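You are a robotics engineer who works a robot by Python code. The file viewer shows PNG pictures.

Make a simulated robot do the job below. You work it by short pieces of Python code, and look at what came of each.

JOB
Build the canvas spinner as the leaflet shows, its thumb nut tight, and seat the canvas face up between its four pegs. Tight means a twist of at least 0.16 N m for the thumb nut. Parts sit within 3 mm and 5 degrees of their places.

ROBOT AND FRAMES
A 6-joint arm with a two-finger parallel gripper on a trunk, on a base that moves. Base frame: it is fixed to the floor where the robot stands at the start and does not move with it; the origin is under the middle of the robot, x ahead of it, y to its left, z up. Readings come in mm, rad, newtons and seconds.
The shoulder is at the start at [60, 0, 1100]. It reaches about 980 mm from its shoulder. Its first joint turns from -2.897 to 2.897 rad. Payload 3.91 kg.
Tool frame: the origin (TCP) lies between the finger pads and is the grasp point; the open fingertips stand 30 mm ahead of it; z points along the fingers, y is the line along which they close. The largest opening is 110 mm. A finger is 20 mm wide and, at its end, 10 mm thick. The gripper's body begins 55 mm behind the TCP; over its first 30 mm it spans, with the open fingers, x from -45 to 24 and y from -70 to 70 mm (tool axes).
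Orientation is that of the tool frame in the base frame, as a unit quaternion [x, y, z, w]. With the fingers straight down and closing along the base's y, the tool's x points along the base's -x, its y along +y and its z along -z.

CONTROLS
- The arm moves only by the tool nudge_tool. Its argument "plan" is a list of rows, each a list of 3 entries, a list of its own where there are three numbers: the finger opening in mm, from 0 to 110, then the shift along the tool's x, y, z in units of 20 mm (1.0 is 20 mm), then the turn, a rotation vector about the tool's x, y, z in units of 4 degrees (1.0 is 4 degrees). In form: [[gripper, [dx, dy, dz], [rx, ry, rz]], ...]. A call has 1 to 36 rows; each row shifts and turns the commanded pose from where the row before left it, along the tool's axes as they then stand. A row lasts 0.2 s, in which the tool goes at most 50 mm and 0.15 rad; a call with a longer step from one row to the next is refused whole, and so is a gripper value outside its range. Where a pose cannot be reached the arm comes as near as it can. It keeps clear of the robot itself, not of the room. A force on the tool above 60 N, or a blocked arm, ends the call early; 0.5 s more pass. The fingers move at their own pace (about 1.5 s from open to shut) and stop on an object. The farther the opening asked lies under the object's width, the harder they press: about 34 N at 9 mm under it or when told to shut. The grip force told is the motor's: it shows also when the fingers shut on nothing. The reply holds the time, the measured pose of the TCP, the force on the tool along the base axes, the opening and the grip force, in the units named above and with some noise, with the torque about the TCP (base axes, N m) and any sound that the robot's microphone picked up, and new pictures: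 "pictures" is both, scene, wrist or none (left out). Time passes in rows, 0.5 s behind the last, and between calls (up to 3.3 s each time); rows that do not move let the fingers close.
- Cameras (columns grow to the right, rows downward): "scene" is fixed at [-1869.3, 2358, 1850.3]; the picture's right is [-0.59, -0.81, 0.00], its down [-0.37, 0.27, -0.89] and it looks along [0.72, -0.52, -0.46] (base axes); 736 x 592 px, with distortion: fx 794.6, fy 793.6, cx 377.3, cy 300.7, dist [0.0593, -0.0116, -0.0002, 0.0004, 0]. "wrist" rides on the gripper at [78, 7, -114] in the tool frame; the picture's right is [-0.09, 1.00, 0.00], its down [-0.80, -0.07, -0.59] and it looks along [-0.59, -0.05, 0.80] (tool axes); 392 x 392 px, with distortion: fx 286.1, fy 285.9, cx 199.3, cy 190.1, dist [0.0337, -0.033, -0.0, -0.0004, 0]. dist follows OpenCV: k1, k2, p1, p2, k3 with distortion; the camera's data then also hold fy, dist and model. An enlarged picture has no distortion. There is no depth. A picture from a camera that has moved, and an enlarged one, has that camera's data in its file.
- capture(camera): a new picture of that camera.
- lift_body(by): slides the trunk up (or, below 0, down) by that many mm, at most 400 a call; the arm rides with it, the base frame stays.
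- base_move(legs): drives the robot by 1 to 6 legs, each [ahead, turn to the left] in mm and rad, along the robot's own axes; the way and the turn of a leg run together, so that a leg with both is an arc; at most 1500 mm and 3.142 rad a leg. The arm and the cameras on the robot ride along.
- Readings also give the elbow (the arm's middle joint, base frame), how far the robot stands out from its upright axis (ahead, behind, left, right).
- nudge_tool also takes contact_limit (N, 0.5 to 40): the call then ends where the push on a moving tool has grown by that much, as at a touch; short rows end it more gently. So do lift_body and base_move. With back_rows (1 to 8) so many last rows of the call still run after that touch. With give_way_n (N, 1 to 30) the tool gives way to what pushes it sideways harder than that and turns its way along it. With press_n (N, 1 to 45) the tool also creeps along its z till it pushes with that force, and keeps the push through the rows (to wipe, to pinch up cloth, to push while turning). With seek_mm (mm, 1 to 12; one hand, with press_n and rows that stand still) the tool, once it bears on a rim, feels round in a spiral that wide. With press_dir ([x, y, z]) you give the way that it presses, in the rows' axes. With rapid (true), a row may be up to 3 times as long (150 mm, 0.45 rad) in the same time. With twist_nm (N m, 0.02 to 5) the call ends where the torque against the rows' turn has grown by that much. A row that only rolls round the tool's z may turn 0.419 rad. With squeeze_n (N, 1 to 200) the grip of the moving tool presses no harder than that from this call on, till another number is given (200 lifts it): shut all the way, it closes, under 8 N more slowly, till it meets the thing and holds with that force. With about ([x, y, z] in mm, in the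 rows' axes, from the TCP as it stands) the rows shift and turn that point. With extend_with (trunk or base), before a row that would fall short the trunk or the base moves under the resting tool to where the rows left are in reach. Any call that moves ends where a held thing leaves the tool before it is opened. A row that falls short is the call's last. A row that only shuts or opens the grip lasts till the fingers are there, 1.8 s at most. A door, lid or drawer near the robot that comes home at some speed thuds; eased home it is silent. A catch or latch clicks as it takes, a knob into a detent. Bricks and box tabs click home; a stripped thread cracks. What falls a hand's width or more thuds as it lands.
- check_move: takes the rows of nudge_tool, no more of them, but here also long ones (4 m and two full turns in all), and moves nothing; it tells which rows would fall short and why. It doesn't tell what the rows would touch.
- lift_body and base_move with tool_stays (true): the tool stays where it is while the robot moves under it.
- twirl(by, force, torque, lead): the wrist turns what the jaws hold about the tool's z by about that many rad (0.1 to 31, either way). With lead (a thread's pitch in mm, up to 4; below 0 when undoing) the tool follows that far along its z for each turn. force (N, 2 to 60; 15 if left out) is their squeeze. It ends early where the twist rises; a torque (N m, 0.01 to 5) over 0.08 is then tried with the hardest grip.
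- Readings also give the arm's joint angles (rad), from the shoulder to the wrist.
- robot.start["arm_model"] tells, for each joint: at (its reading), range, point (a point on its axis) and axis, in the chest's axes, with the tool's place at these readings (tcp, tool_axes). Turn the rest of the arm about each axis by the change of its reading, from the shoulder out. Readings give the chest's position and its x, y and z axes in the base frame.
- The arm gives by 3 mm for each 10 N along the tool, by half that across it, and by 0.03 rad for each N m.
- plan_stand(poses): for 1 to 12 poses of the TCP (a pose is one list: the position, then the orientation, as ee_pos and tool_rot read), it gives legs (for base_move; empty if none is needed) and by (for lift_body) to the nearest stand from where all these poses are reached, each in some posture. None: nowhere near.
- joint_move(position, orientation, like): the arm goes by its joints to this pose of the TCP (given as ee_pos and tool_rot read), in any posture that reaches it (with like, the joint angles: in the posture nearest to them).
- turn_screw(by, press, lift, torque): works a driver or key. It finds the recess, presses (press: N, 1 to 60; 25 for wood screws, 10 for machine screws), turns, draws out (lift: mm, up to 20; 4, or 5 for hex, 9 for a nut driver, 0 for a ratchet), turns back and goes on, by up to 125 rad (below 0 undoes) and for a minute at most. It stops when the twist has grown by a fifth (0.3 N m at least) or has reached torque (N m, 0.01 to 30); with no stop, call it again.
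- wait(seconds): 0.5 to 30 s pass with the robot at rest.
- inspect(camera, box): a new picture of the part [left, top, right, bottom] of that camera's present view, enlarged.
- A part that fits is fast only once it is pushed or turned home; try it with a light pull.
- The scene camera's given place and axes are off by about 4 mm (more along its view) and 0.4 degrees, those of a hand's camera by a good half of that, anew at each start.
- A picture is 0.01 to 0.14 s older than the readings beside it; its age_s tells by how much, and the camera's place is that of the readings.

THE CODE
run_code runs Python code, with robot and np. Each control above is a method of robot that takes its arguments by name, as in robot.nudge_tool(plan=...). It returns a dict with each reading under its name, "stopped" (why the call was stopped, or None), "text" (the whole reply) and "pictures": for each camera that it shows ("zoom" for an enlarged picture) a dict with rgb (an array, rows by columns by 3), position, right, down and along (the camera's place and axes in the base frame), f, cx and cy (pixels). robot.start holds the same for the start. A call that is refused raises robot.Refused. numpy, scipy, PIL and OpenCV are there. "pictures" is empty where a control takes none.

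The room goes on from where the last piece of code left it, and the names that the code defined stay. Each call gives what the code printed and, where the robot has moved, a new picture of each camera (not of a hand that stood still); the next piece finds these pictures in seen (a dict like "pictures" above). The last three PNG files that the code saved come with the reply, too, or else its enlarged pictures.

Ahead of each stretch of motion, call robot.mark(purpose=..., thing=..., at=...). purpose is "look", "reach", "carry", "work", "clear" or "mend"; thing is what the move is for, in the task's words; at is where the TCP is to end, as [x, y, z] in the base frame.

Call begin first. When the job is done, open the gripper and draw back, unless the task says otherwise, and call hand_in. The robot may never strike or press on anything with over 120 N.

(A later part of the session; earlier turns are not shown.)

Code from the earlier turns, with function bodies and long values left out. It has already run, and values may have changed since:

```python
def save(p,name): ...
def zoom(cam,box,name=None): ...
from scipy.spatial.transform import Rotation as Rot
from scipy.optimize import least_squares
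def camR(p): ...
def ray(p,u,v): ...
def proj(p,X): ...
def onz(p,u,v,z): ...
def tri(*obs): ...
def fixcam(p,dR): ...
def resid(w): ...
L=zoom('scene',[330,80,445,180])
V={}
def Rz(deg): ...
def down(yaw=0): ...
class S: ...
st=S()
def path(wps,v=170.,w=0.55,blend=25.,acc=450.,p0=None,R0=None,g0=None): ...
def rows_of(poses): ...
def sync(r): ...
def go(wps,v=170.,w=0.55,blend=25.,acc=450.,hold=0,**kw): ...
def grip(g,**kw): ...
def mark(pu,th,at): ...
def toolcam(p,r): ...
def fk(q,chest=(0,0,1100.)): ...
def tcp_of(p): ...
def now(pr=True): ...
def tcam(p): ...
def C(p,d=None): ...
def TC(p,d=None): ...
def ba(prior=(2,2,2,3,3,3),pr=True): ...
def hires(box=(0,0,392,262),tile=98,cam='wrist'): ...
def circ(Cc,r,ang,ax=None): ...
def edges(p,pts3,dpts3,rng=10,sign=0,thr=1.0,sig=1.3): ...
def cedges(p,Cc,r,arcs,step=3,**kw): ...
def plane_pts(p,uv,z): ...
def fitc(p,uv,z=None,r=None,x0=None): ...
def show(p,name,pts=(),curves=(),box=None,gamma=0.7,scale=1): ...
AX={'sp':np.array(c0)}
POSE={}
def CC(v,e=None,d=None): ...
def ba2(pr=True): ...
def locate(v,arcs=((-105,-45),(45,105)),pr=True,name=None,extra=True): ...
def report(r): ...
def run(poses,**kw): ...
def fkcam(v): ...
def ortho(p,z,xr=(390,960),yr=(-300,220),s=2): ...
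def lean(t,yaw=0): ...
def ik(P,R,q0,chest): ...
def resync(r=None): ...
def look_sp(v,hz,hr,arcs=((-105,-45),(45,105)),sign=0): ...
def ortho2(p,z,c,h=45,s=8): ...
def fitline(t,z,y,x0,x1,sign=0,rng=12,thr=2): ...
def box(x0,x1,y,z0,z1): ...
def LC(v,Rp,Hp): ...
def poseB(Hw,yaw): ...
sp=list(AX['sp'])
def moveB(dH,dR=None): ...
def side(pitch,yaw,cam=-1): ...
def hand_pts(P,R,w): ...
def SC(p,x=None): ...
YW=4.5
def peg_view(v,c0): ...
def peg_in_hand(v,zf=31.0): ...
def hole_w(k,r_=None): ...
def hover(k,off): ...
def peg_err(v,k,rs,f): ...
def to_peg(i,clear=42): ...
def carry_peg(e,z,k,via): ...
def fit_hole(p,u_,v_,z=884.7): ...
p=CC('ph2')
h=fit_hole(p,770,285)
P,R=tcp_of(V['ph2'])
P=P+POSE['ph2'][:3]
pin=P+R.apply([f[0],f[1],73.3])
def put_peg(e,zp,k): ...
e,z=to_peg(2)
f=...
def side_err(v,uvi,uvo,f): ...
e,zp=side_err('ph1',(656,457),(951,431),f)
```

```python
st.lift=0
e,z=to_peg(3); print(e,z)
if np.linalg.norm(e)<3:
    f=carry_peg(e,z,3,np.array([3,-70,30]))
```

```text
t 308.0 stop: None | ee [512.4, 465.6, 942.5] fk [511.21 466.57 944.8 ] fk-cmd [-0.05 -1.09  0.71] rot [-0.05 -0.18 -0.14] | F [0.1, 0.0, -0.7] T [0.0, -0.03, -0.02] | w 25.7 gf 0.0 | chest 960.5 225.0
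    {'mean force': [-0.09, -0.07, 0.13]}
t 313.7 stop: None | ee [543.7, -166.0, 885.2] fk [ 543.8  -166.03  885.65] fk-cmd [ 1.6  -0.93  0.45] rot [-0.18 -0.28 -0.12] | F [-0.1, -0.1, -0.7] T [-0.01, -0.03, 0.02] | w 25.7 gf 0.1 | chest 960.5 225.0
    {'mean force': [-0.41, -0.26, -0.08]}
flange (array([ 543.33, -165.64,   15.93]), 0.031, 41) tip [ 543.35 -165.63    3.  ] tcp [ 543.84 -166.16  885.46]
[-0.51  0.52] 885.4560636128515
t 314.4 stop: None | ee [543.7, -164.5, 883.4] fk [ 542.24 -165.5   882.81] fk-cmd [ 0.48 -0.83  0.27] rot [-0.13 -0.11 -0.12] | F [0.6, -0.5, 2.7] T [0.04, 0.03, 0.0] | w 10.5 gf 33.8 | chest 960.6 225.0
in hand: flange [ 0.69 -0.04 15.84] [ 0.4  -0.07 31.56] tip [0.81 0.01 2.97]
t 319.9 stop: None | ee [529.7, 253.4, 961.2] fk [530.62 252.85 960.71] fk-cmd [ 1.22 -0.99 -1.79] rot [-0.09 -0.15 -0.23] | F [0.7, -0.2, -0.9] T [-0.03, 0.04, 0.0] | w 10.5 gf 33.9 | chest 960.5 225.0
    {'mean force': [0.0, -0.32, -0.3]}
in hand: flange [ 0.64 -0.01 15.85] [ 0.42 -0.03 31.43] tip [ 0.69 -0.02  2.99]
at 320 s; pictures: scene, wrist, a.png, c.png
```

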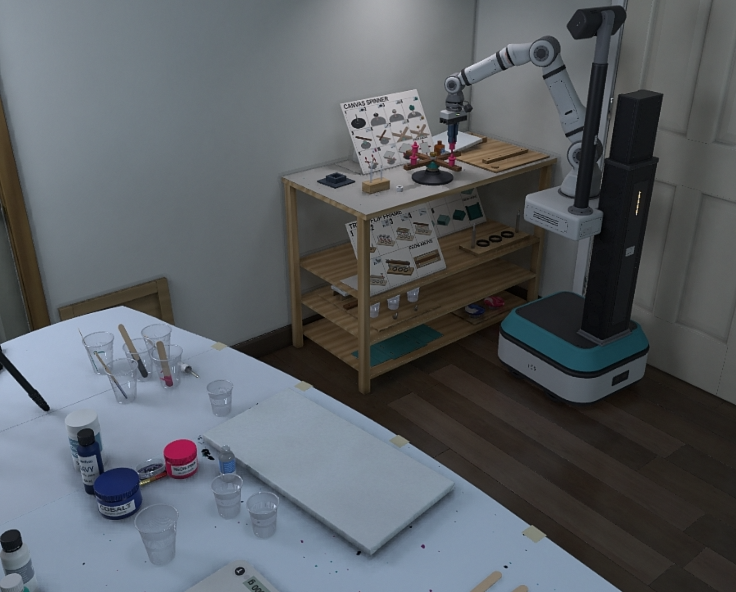

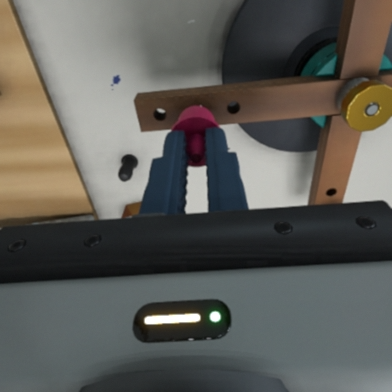

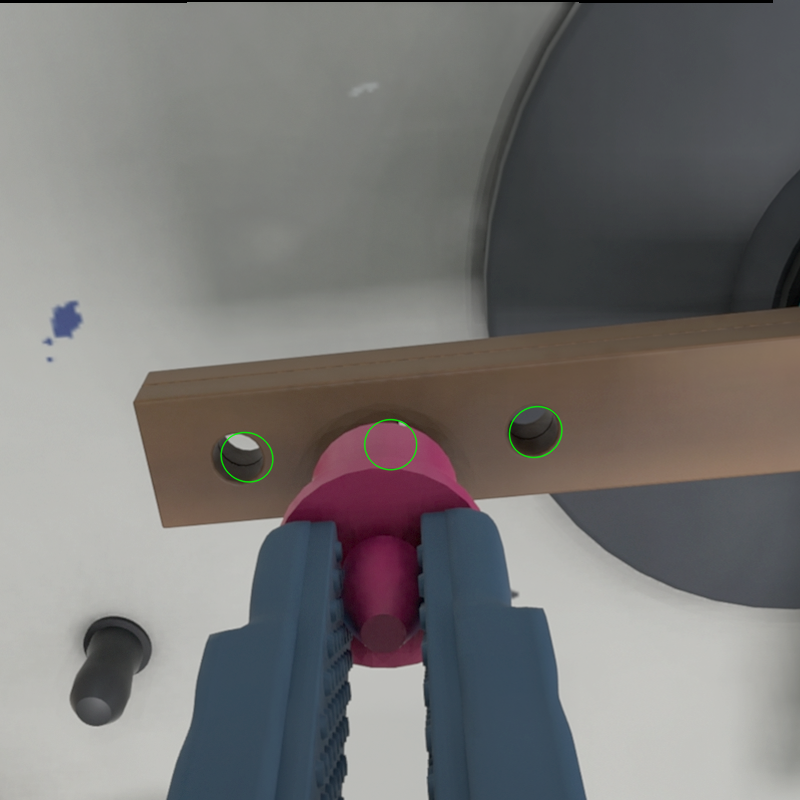

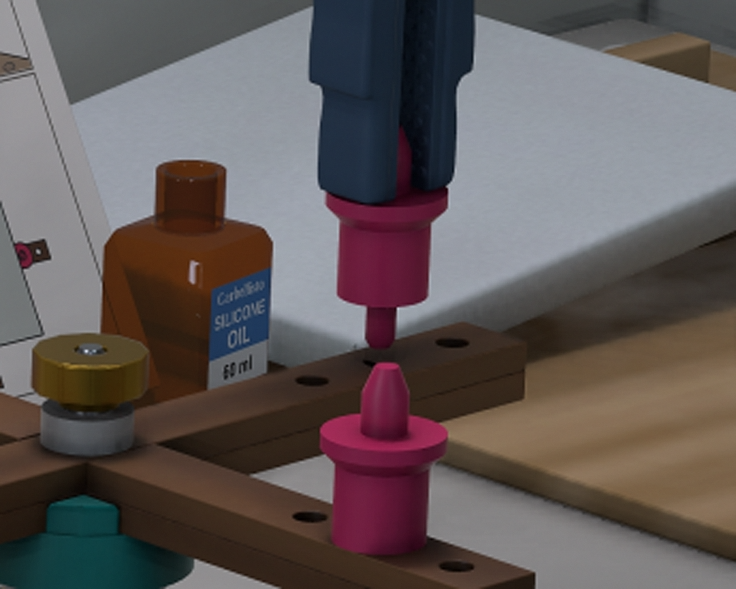

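```python
e,zp=side_err('ph3',(933,432),(638,459),f)
if np.linalg.norm(e)<3.5: put_peg(e,zp,3)
```

```text
(array([526.66, 278.45,   4.55]), 0.086, 120) (array([531.15, 226.98,   4.53]), 0.082, 120) 51.66134671609572 -85.01073990415614
to hole [-1.66  0.6 ] [530.5  252.84 887.45]
t 322.3 stop: None | ee [528.3, 252.8, 944.0] fk [529.13 253.87 944.44] fk-cmd [ 0.97 -0.41 -0.11] rot [-0.03 -0.25 -0.11] | F [0.1, -0.2, 0.0] T [0.04, 0.0, -0.05] | w 10.5 gf 33.8 | chest 960.5 225.0
at 322 s; pictures: scene, wrist, c.png
```

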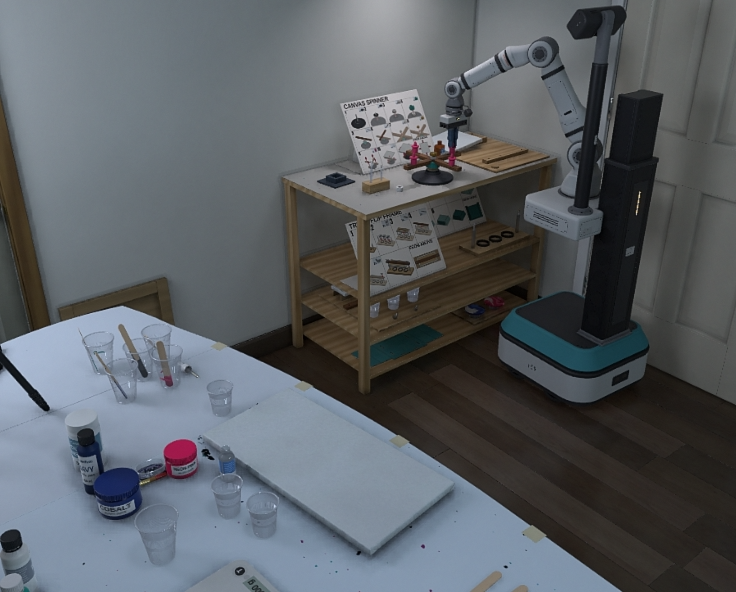

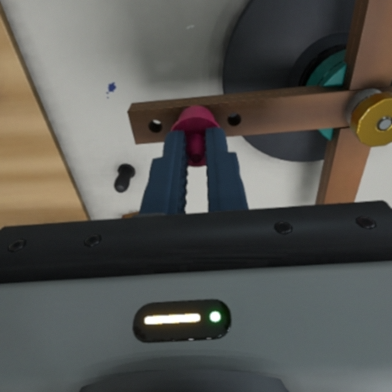

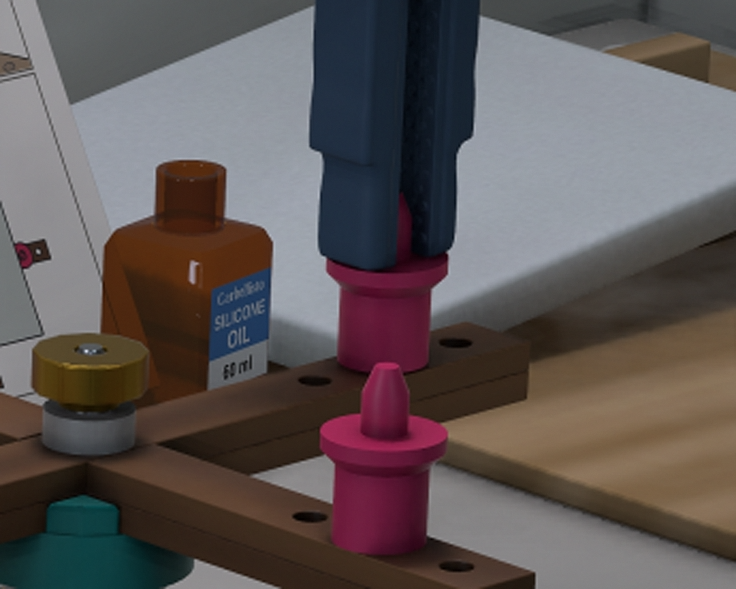

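```python
Zk=SC(zoom('scene',[425,115,505,175]))
def cbox(x,h=100,t=8):
    R=Rot.from_euler('ZYX',x[3:6],degrees=True); c=np.array([[-h,-h],[h,-h],[h,h],[-h,h],[-h,-h]])
    return [x[:3]+R.apply(np.c_[c,np.full(5,z)]) for z in (t,-t)]
def line_res(p,uv,A,B):
    a_,b_=proj(p,[A,B]); n=np.array([b_[1]-a_[1],a_[0]-b_[0]]); n/=np.linalg.norm(n); return (np.reshape(uv,(-1,2))-a_)@n
pe4,pn1=CC('e4'),CC('n1')
def res(x):
    T,B=cbox(x,h=99.3,t=7.3)   # silhouettes of rounded edges lie a little inside the box
    return np.r_[line_res(pe4,[(435,4),(574,430)],T[1],T[2]),line_res(pe4,[(570,445),(226,772)],T[0],T[1]),line_res(pe4,[(5,525),(168,772)],B[0],B[3]),
                 line_res(pn1,[(997,200),(993,830)],B[0],B[1]),2*line_res(Zk,[(66,219),(236,150)],T[1],T[2]),2*line_res(Zk,[(246,149),(522,231)],T[0],T[1]),
                 2*line_res(Zk,[(524,263),(345,340)],B[0],B[3]),2*(proj(Zk,T[3])[0]-[231,361]),2*(proj(Zk,T[0])[0]-[526,235])]
s=least_squares(res,[797,30,833,5,0,-6.5],loss='soft_l1'); xc=s.x; print(xc,s.fun)
show(Zk,'a.png',curves=cbox(xc),scale=1.5); show(pe4,'b.png',curves=cbox(xc),box=(0,0,700,900))
RC=Rot.from_euler('ZYX',xc[3:6],degrees=True); print('bottom front edge at grip',xc[:3]+RC.apply([-100,-45,-8]))
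```

```text
[796.01  29.24 832.15   4.08  -0.24  -7.44] [-1.63 -0.41  0.29 -1.62  1.17 -1.72 -0.28  1.18  0.08  3.    0.05 -2.7   0.52 -2.13  5.7  -1.22 -1.19 -3.13]
bottom front edge at grip [699.52 -23.41 829.63]
at 322 s; pictures: a.png, b.png
```

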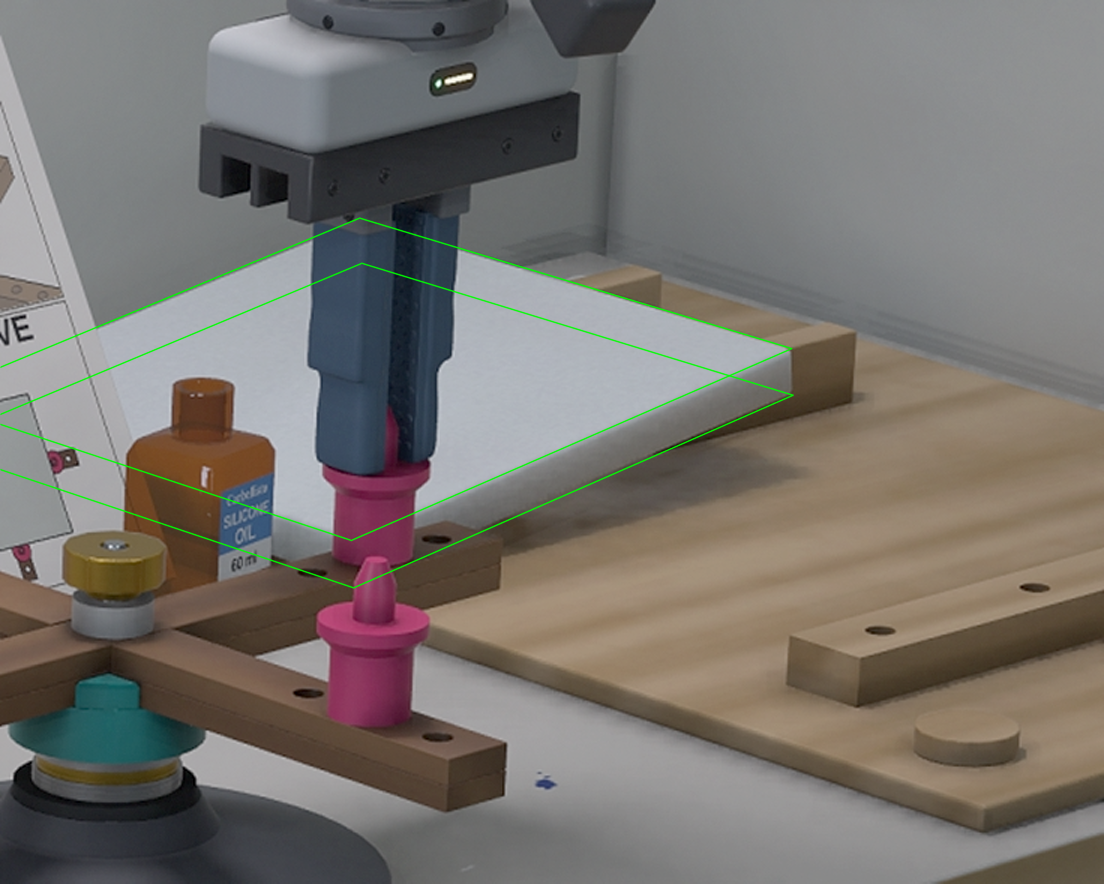

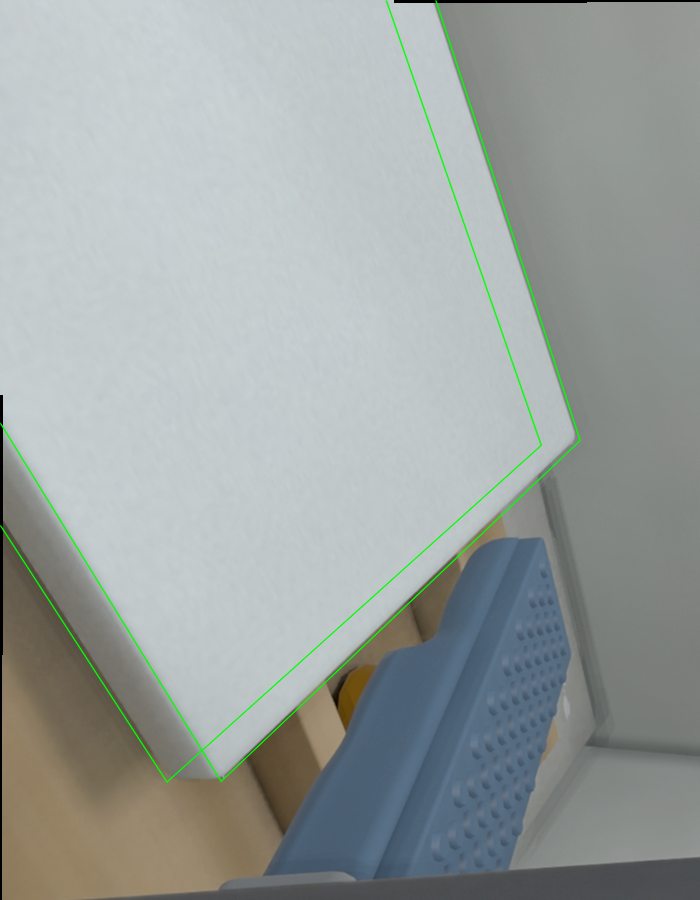

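```python
RCh=Rot.from_euler('ZYX',[xc[3],0,xc[5]],degrees=True); Rg=RCh*side(10,0,-1); dG=Rg.apply([0,0,1]); nG=RCh.apply([np.sin(np.radians(10)),0,np.cos(np.radians(10))]); WG=86
Eb=xc[:3]+RC.apply([-100,-45,-8]); tipp=Eb+RCh.apply([0,0,-2.2])+34.5*dG; gG=tipp-30*dG+WG/2*nG; preG=gG-46*dG
print(gG,preG,'lowest',hand_pts(gG,Rg,WG)[:,2].min())
Pup=np.array([531,235,1010.]); Pp=np.array([655,-22,985.])
qn=st.last['joint angles']; qup=ik(Pup,down(15),qn,st.chest)[0]; q1,err=ik(Pp,Rg,[.1,.3,0,2.2,-.3,-.7,-1.4],st.chest); print(qup,q1,err,ik(gG,Rg,q1,st.chest))
for s_ in np.linspace(0,1,8):
    P,R=fk(qup+(q1-qup)*s_,(0,0,st.chest)); h=hand_pts(P,R,WG); print('  ',P,'lowest',h[h[:,2].argmin()],'max x',h[:,0].max().round())
Rl=side(0,4.6,-1); fin=np.r_[AX['sp'],921]+Rz(4.6).apply([-95,-45,0]); q=q1
for P_ in ([700,-25,940],[575,-25,968],[520,110,968],[470,230,968],fin+[0,0,45],fin,fin+Rz(4.6).apply([-50,0,0]),fin+Rz(4.6).apply([-60,0,80])):
    q,err=ik(np.array(P_,float),Rl,q,st.chest); print(np.array(P_),q,err)
```

```text
[711.02 -17.48 868.67] [665.76 -19.67 876.59] lowest 810.4491959594945
[-0.46  0.34  0.    1.62  0.    1.17  0.2 ] [ 0.08  0.36  0.    2.26 -0.17 -0.88 -1.62] 0.0 (array([ 0.06,  0.71,  0.  ,  2.09, -0.12, -1.05, -1.66]), 0.0)
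   [ 531.  235. 1010.] lowest [551.79 196.05 980.  ] max x 580.0
   [577.07 205.6  981.48] lowest [550.79 250.59 948.39] max x 616.0
   [616.28 171.06 962.23] lowest [589.66 210.16 922.6 ] max x 666.0
   [646.59 132.97 951.95] lowest [623.38 164.15 904.01] max x 703.0
   [666.44  93.05 950.02] lowest [650.82 114.43 894.28] max x 725.0
   [674.77  52.96 955.6 ] lowest [670.29  62.91 894.86] max x 729.0
   [671.    14.18 967.65] lowest [679.65  11.51 906.6 ] max x 719.0
   [655. -22. 985.] lowest [675.11 -18.08 926.78] max x 694.0
[700 -25 940] [ 0.09  0.61  0.    2.14 -0.19 -1.18 -1.5 ] 0.0
[575 -25 968] [ 0.13  0.38  0.    2.51 -0.22 -1.32 -1.52] 0.0
[520 110 968] [-0.35  0.34  0.    2.62  0.28 -1.39 -1.62] 0.0
[470 230 968] [-0.8   0.36  0.    2.55  0.74 -1.4  -1.72] 0.0
[429.29 307.24 966.  ] [-1.05  0.41  0.    2.45  0.99 -1.41 -1.81] 0.0
[429.29 307.24 921.  ] [-1.05  0.55  0.    2.44  0.98 -1.49 -1.7 ] 0.0
[379.45 303.23 921.  ] [-1.19  0.53  0.    2.51  1.11 -1.53 -1.66] 0.0
[ 369.48  302.43 1001.  ] [-1.22  0.27  0.    2.52  1.16 -1.43 -1.89] 0.0
at 322 s; pictures: none, as the robot has not moved
```

```python
Lc=SC(L); o,d=ray(Lc,540,53); nrm=Rz(3.9).apply([0,1,0]); t_=np.dot(np.array([745.2,146.6,800])-o,nrm)/np.dot(d,nrm); print('leaflet top right',o+t_*d)
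Pup=np.array([533,225,1030.]); Pp=np.array([657,-22,1000.]); q1,err=ik(Pp,Rg,q1,st.chest)
mark('clear','peg',st.p+[0,0,45]); grip(26)
go([(st.p+[0,0,42],None,40),(Pup,down(15),WG)],blend=25,acc=350)
mark('reach','canvas',gG)
r=robot.joint_move(position=Pp.tolist(),orientation=Rg.as_quat().tolist(),like=q1.tolist()); st.p,st.R,st.last=Pp,Rg,r; report(r)
V['f0']=hires(); fkcam('f0')
r=go([(preG+[-2,0,45],Rg,WG),(preG,Rg,WG)],v=110,acc=200,hold=1)
V['f1']=hires(); fkcam('f1'); p=CC('f1'); show(p,'a.png',curves=cbox(xc)); show(CC('f0'),'b.png',curves=cbox(xc)); Zs3=SC(zoom('scene',[398,128,468,184],'c.png'))
```

```text
leaflet top right [ 892.5   156.64 1065.8 ]
t 323.0 stop: None | ee [528.5, 252.8, 943.8] fk [529.1  253.86 943.37] fk-cmd [ 0.94 -0.42 -1.18] rot [-0.09 -0.15 -0.11] | F [0.7, 0.4, 0.2] T [0.03, 0.01, -0.05] | w 25.4 gf 0.1 | chest 960.5 225.0
    {'mean force': [-0.01, 0.16, -0.14]}
t 324.7 stop: None | ee [534.2, 224.4, 1029.2] fk [ 534.33  224.48 1029.1 ] fk-cmd [ 1.33 -0.52 -0.9 ] rot [ 0.14 -0.29  0.25] | F [-0.6, -0.4, 0.2] T [-0.03, -0.01, -0.01] | w 86.1 gf 0.1 | chest 960.5 225.0
t 327.9 stop: None | ee [657.6, -21.2, 999.4] fk [656.65 -22.11 999.84] fk-cmd [-0.35 -0.11 -0.16] rot [-0.12  0.09 -0.15] | F [-0.2, 0.7, 0.1] T [-0.01, -0.02, 0.02] | w 86.1 gf 0.1 | chest 960.5 225.0
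t 330.2 stop: None | ee [667.0, -18.4, 876.2] fk [665.66 -19.16 875.54] fk-cmd [-0.11  0.52 -1.05] rot [-0.05  0.23 -0.16] | F [-0.5, -0.5, -0.1] T [-0.03, 0.01, -0.02] | w 86.1 gf 0.1 | chest 960.5 225.0
at 330 s; pictures: scene, wrist, a.png, b.png, c.png
```

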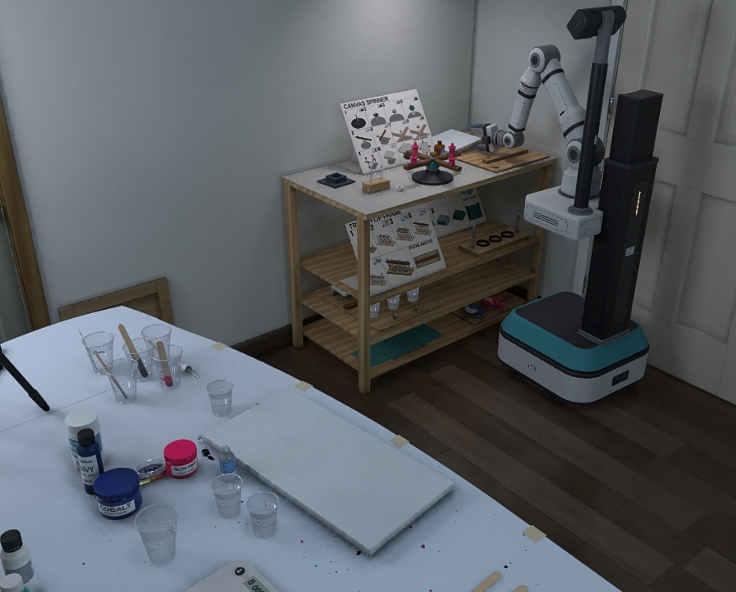

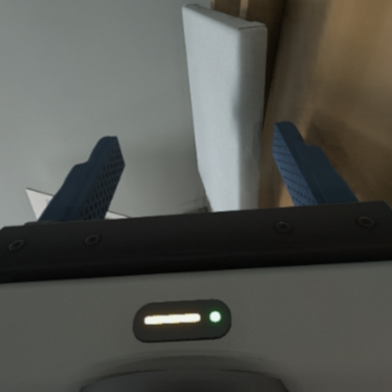

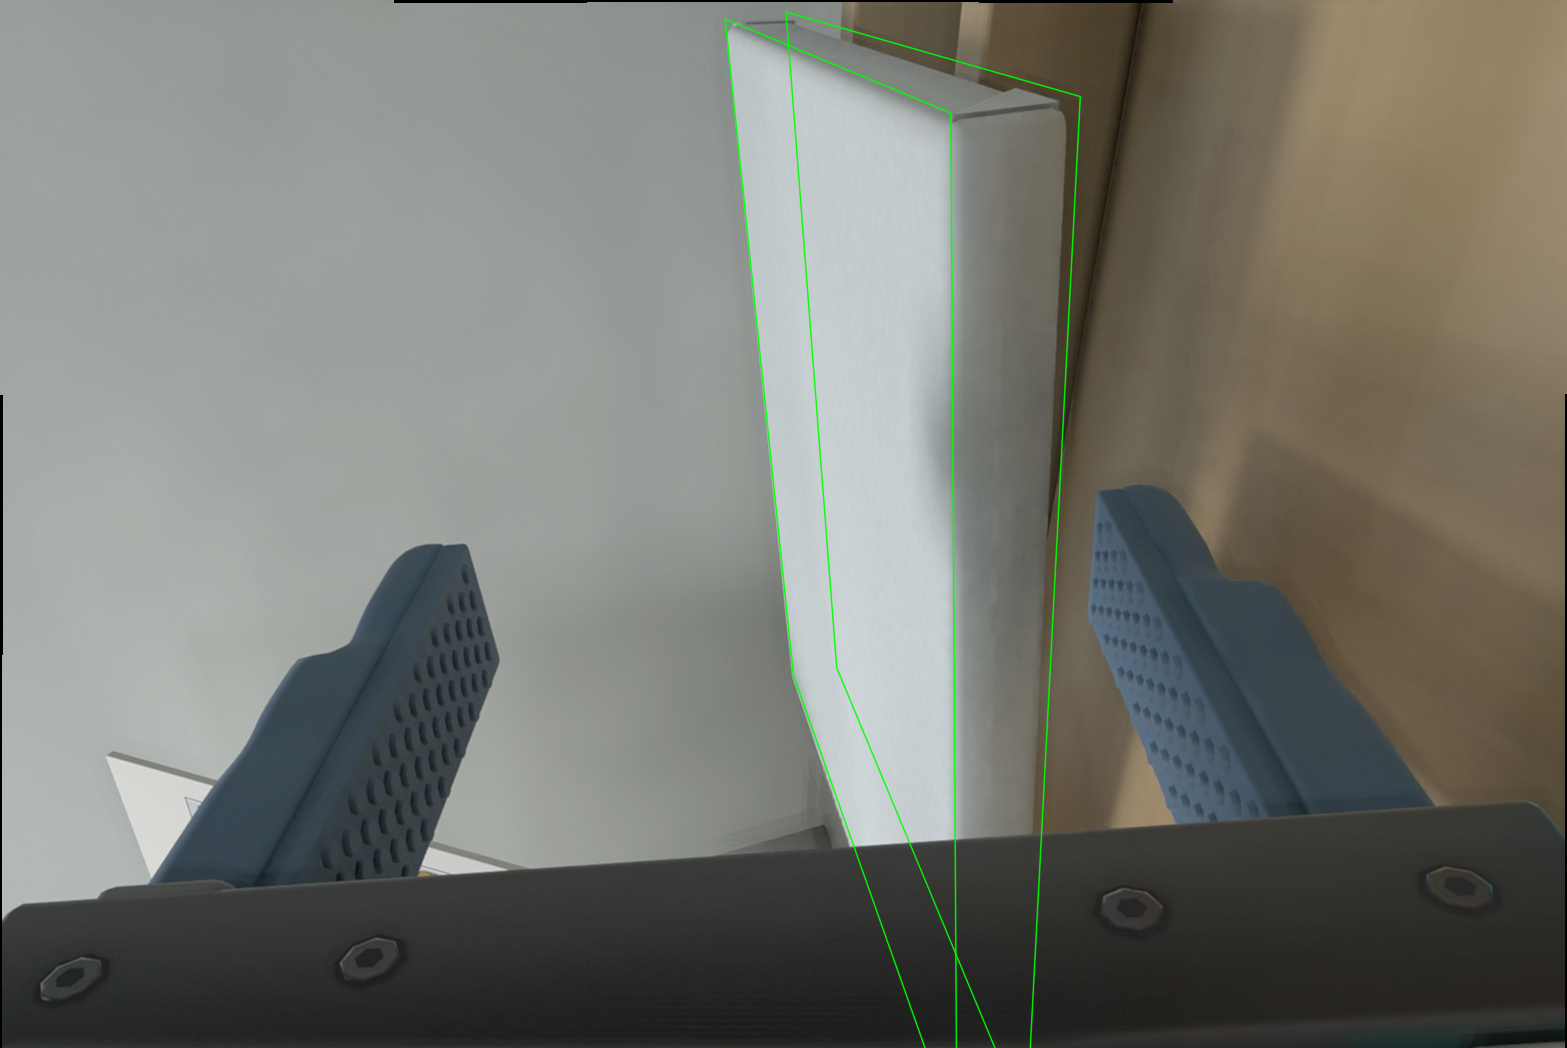

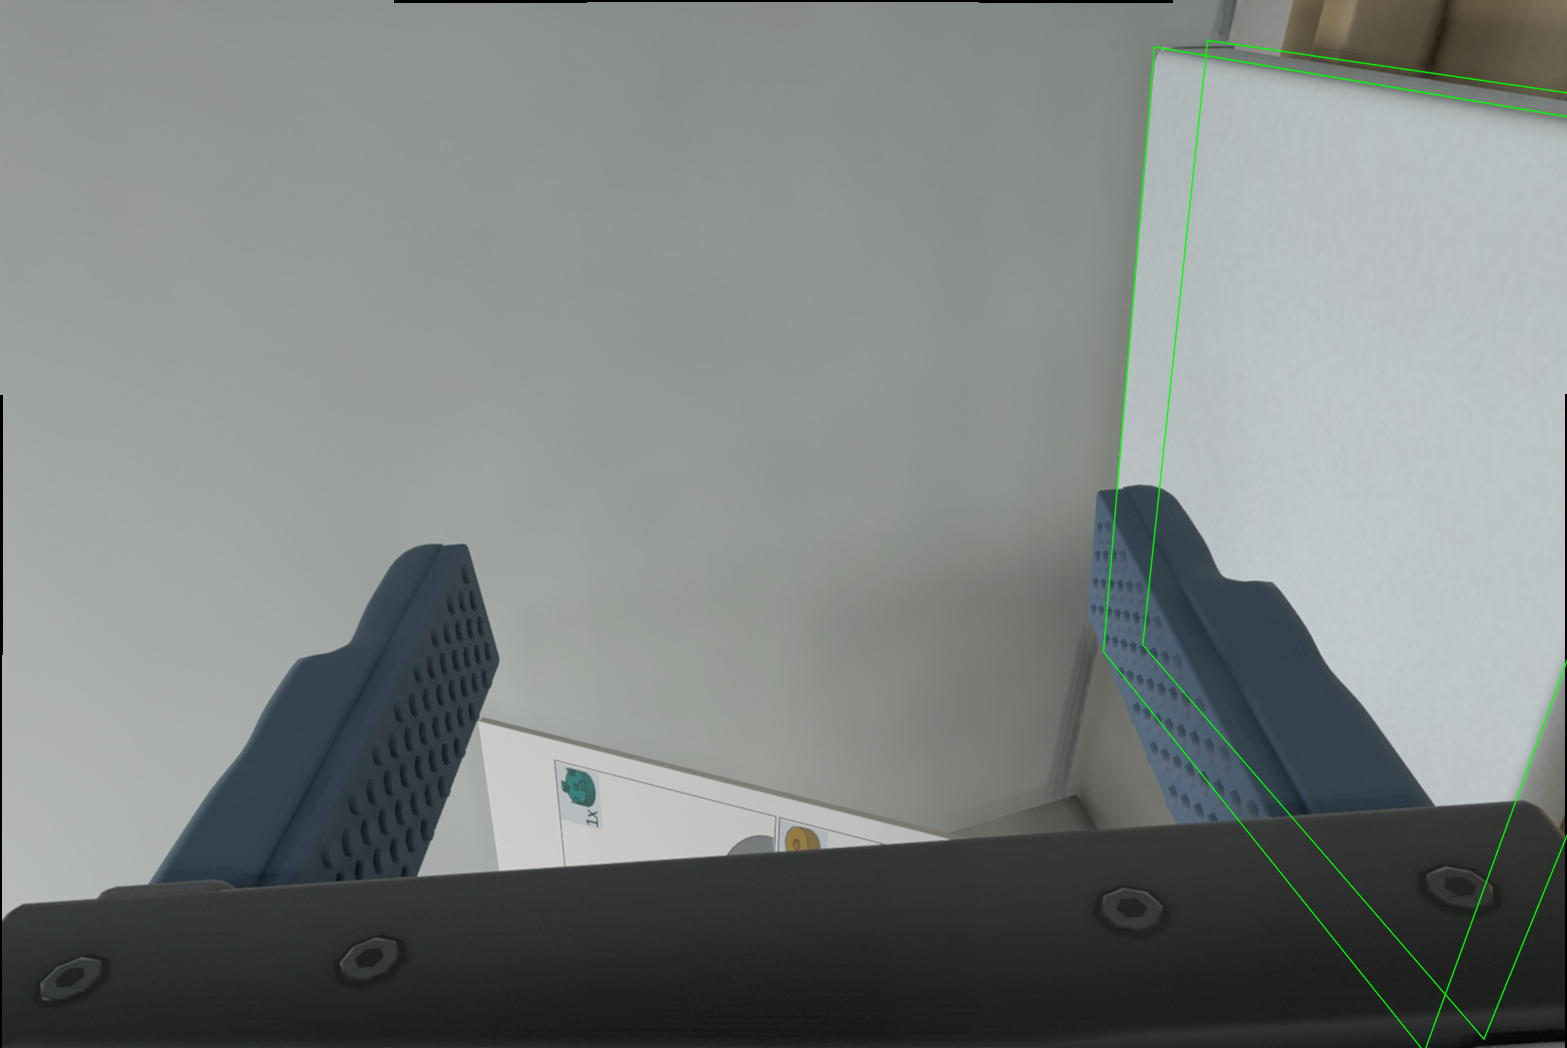

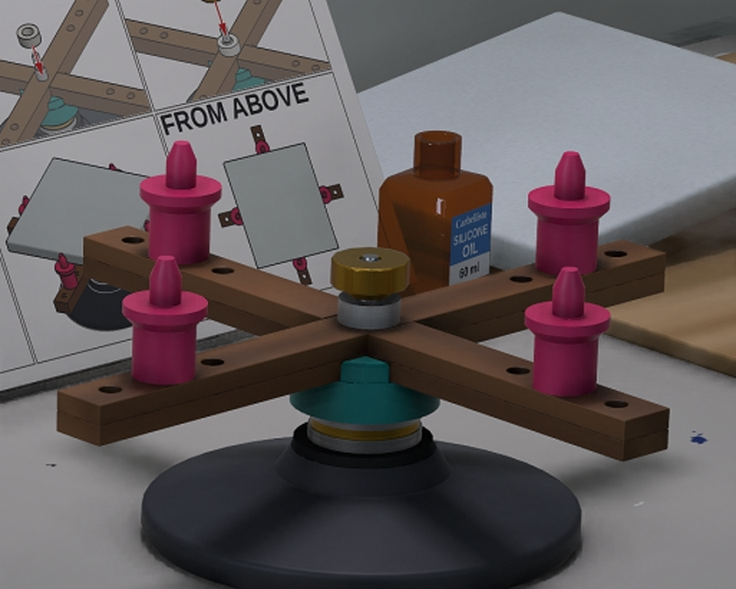

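```python
gG2=gG+[0,0,0.8]
r=go([(gG2-30*dG+[0,0,-1],Rg,WG),(gG2,Rg,WG)],v=40,blend=8,contact_limit=5)
if not r['stopped']:
    r=run([(st.p,Rg,g) for g in (80,72,62,52,42,33,26,20)]+[(st.p,Rg,0)])
V['f2']=hires(); fkcam('f2'); p=CC('f2'); show(p,'a.png'); Zh=SC(zoom('scene',[425,110,515,180],'c.png'))
```

```text
t 332.4 stop: None | ee [712.6, -19.6, 870.9] fk [712.47 -19.52 869.58] fk-cmd [ 1.45 -2.03  0.11] rot [-0.01  0.14 -0.24] | F [0.5, 0.4, -0.4] T [0.05, 0.02, -0.01] | w 86.1 gf 0.1 | chest 960.5 225.0
t 336.0 stop: None | ee [713.1, -19.2, 869.1] fk [712.33 -18.84 868.94] fk-cmd [ 1.31 -1.36 -0.52] rot [ 0.01  0.32 -0.05] | F [-1.1, -0.3, -0.3] T [0.02, 0.05, -0.03] | w 13.0 gf 34.0 | chest 960.5 225.0
    {'mean force': [-0.2, -0.22, -0.56]}
at 336 s; pictures: scene, wrist, a.png, c.png
```

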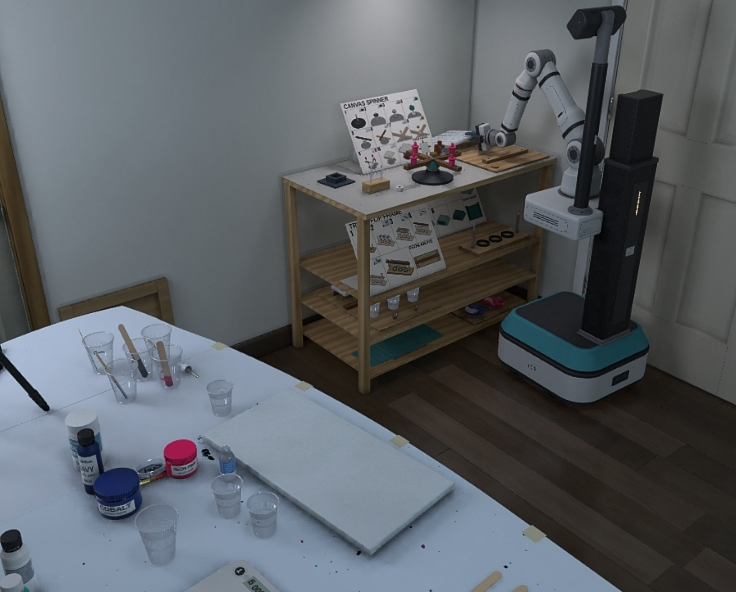

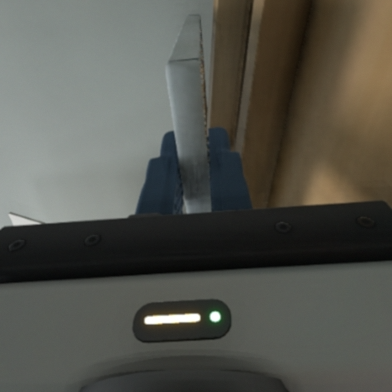

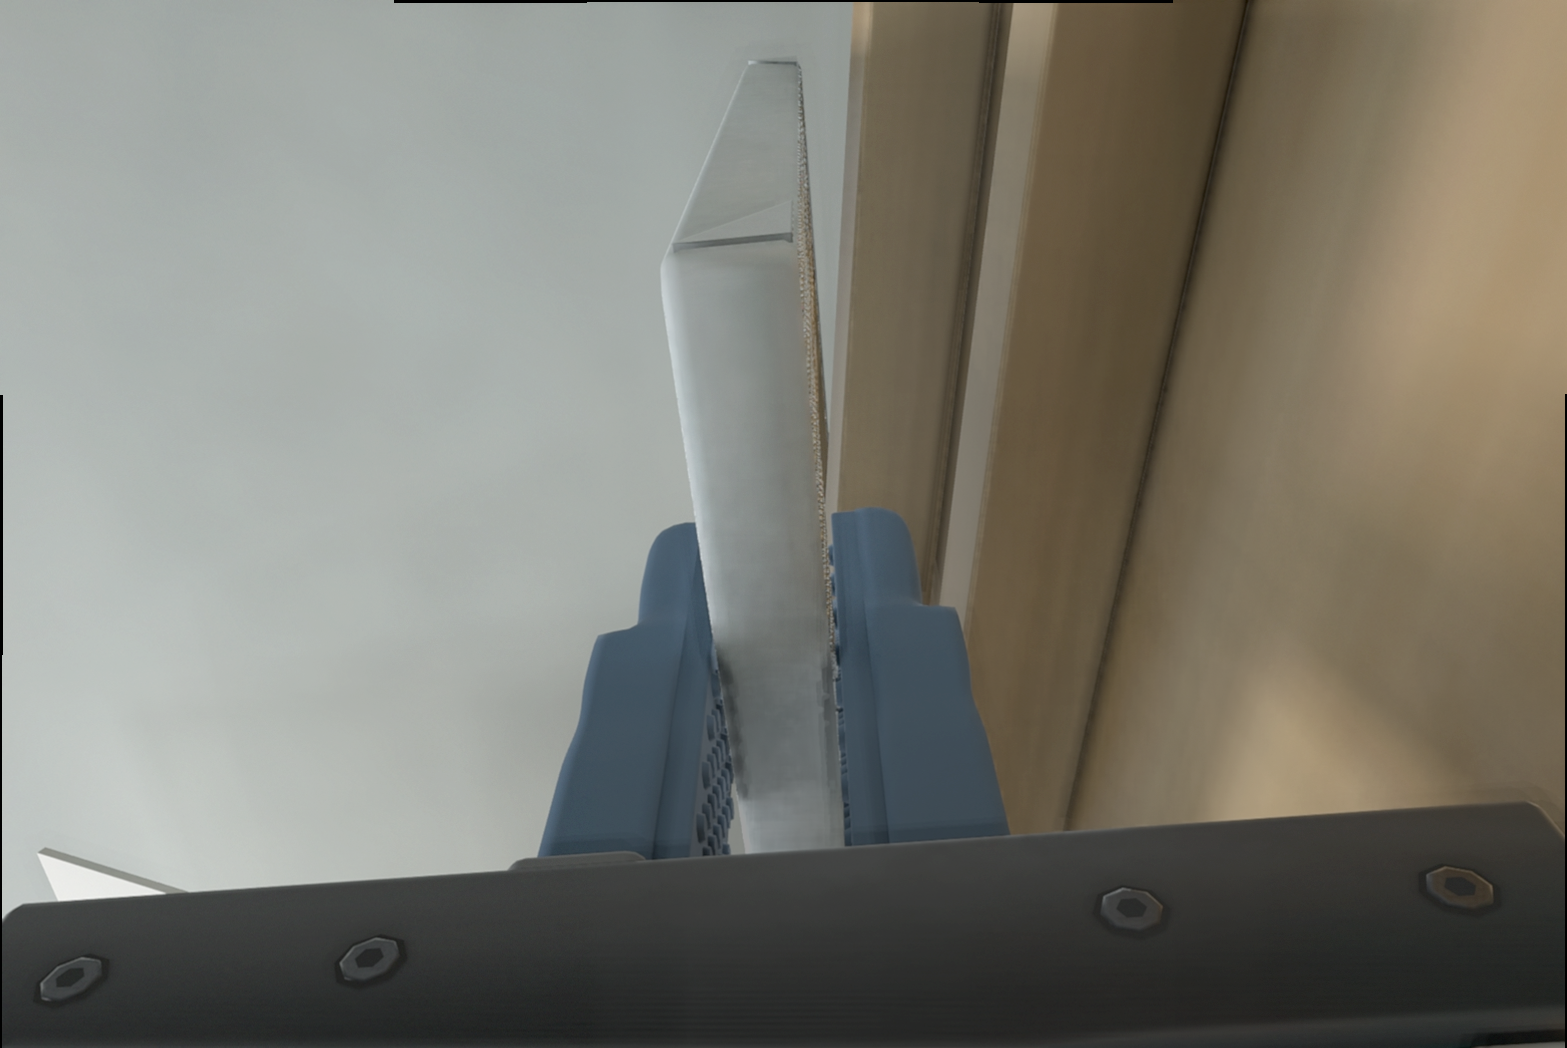

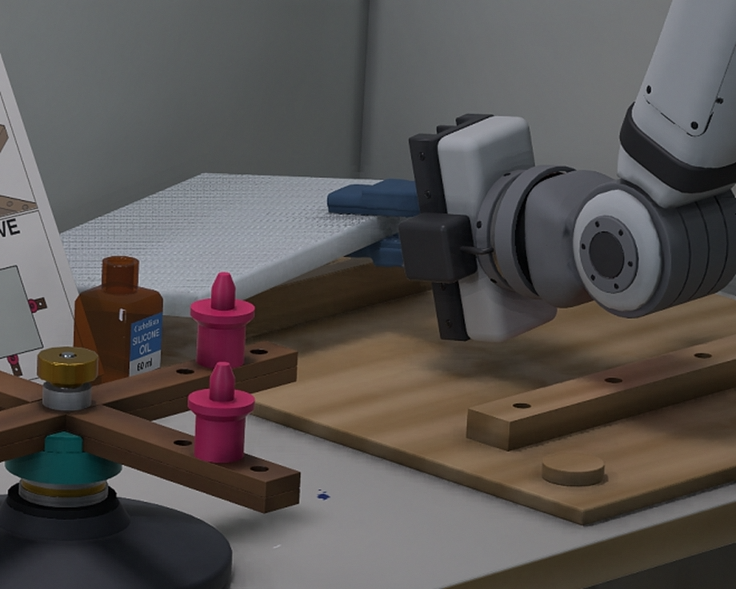

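```python
print(st.p, st.R.as_quat(), st.g, st.chest)
print(fin, Rl.as_quat(), sp)
```

```text
[711.02 -17.48 869.47] [ 0.59 -0.49  0.47 -0.44] 0 959.8
[429.29 307.24 921.  ] [ 0.52 -0.48  0.48 -0.52] [np.float64(520.3757347799951), np.float64(359.7131371571745)]
at 336 s; pictures: none, as the robot has not moved
```

```python
s0=robot.capture(camera='scene')['pictures']['scene']; save(s0,'s0.png')
z0=zoom('scene',[380,110,560,240],'z0.png')
show(V['f2'],'f2.png',gamma=.7)
print(V['f2']['rgb'].shape)
print([k for k in V.keys()][-12:])
print(dG if 'dG' in globals() else None)
```

```text
(1048, 1567, 3)
['p1c', 'p1d', 'pg1', 'tmp', 'ph2', 'pg2', 'ph1', 'pg3', 'ph3', 'f0', 'f1', 'f2']
[ 0.98  0.05 -0.17]
at 336 s; pictures: s0.png, z0.png, f2.png
```

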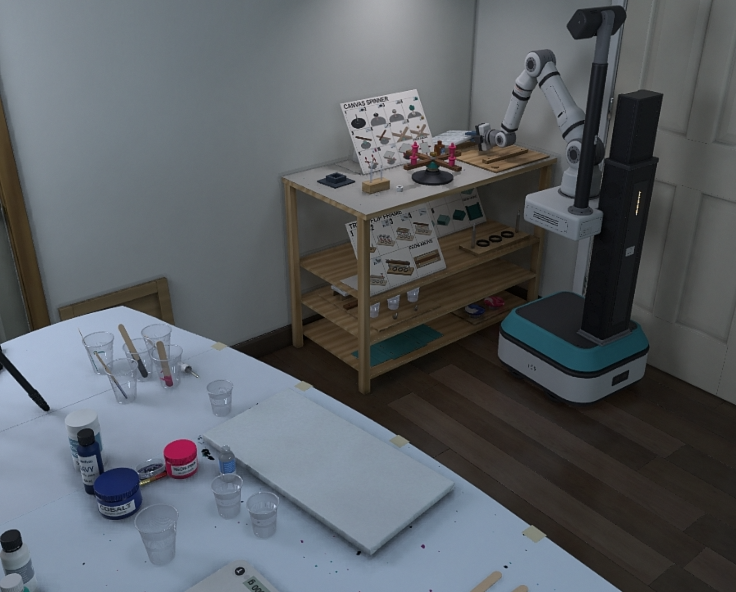

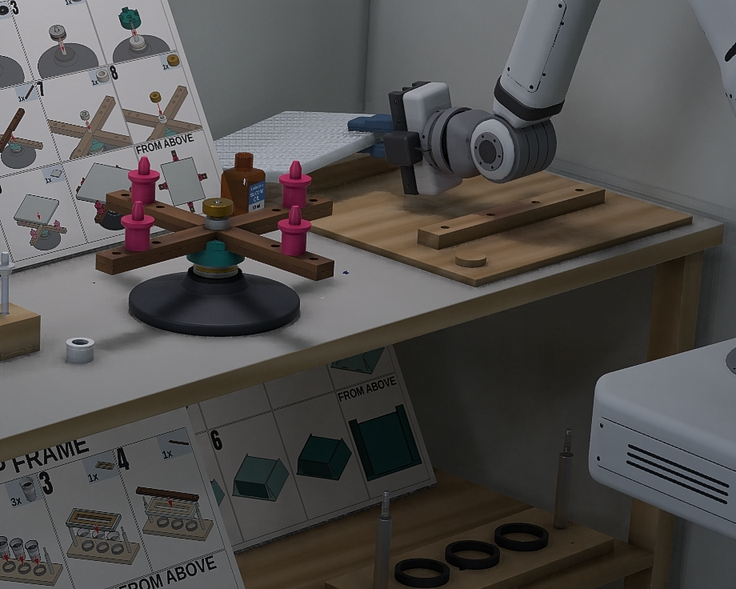

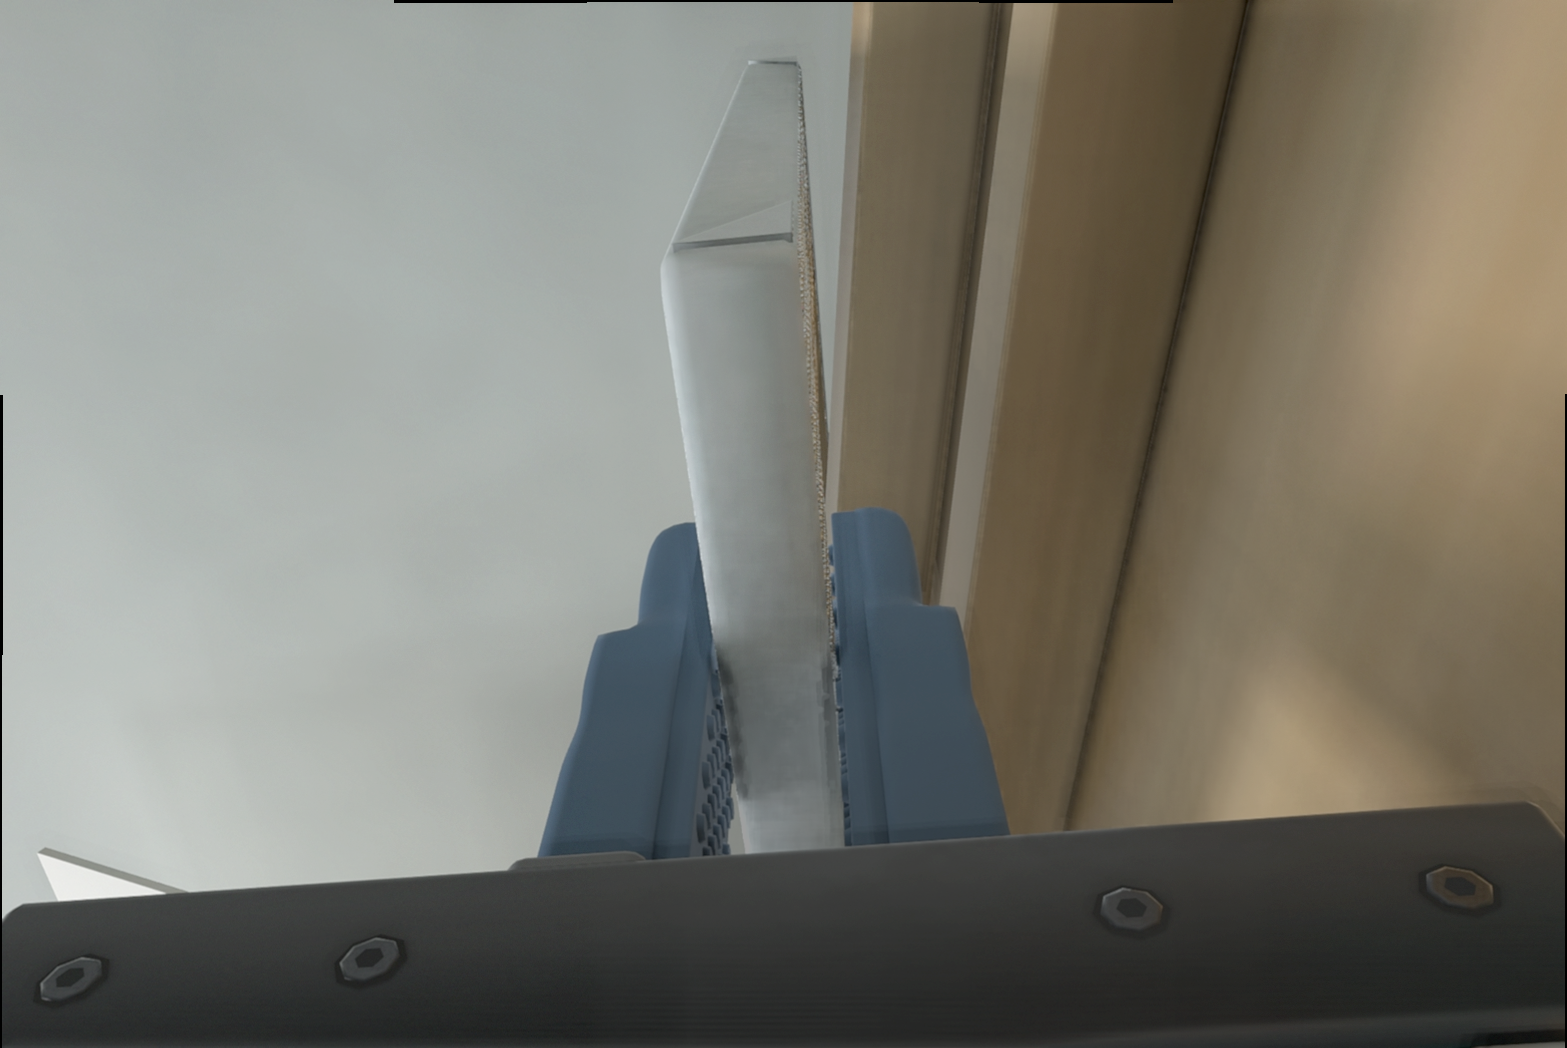

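```python
show(V['f2'],'a.png',box=(640,30,860,300),gamma=1.0,scale=4)
show(V['f2'],'b.png',box=(660,500,900,870),gamma=1.0,scale=3)
z1=zoom('scene',[420,120,500,184],'z1.png')
p=TC(V['f2'])
print(p['position'],p['f'],p['cx'],p['cy'])
for uv in [(674,248),(792,238),(750,62),(800,63),(662,270),(716,660),(733,790),(835,660),(843,800)]:
    d=ray(p,*uv); print(uv, d)
```

```text
[  76.67    7.95 -116.4 ] 1147.4333333333334 796.1003181274262 760.3340746577941
(674, 248) (array([  76.67,    7.95, -116.4 ]), array([-0.21, -0.11,  0.97]))
(792, 238) (array([  76.67,    7.95, -116.4 ]), array([-0.21, -0.02,  0.98]))
(750, 62) (array([  76.67,    7.95, -116.4 ]), array([-0.09, -0.04,  1.  ]))
(800, 63) (array([  76.67,    7.95, -116.4 ]), array([-0.09, -0.  ,  1.  ]))
(662, 270) (array([  76.67,    7.95, -116.4 ]), array([-0.22, -0.12,  0.97]))
(716, 660) (array([  76.67,    7.95, -116.4 ]), array([-0.52, -0.11,  0.85]))
(733, 790) (array([  76.67,    7.95, -116.4 ]), array([-0.61, -0.11,  0.79]))
(835, 660) (array([  76.67,    7.95, -116.4 ]), array([-0.53, -0.01,  0.85]))
(843, 800) (array([  76.67,    7.95, -116.4 ]), array([-0.63, -0.01,  0.78]))
at 336 s; pictures: a.png, b.png, z1.png
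```

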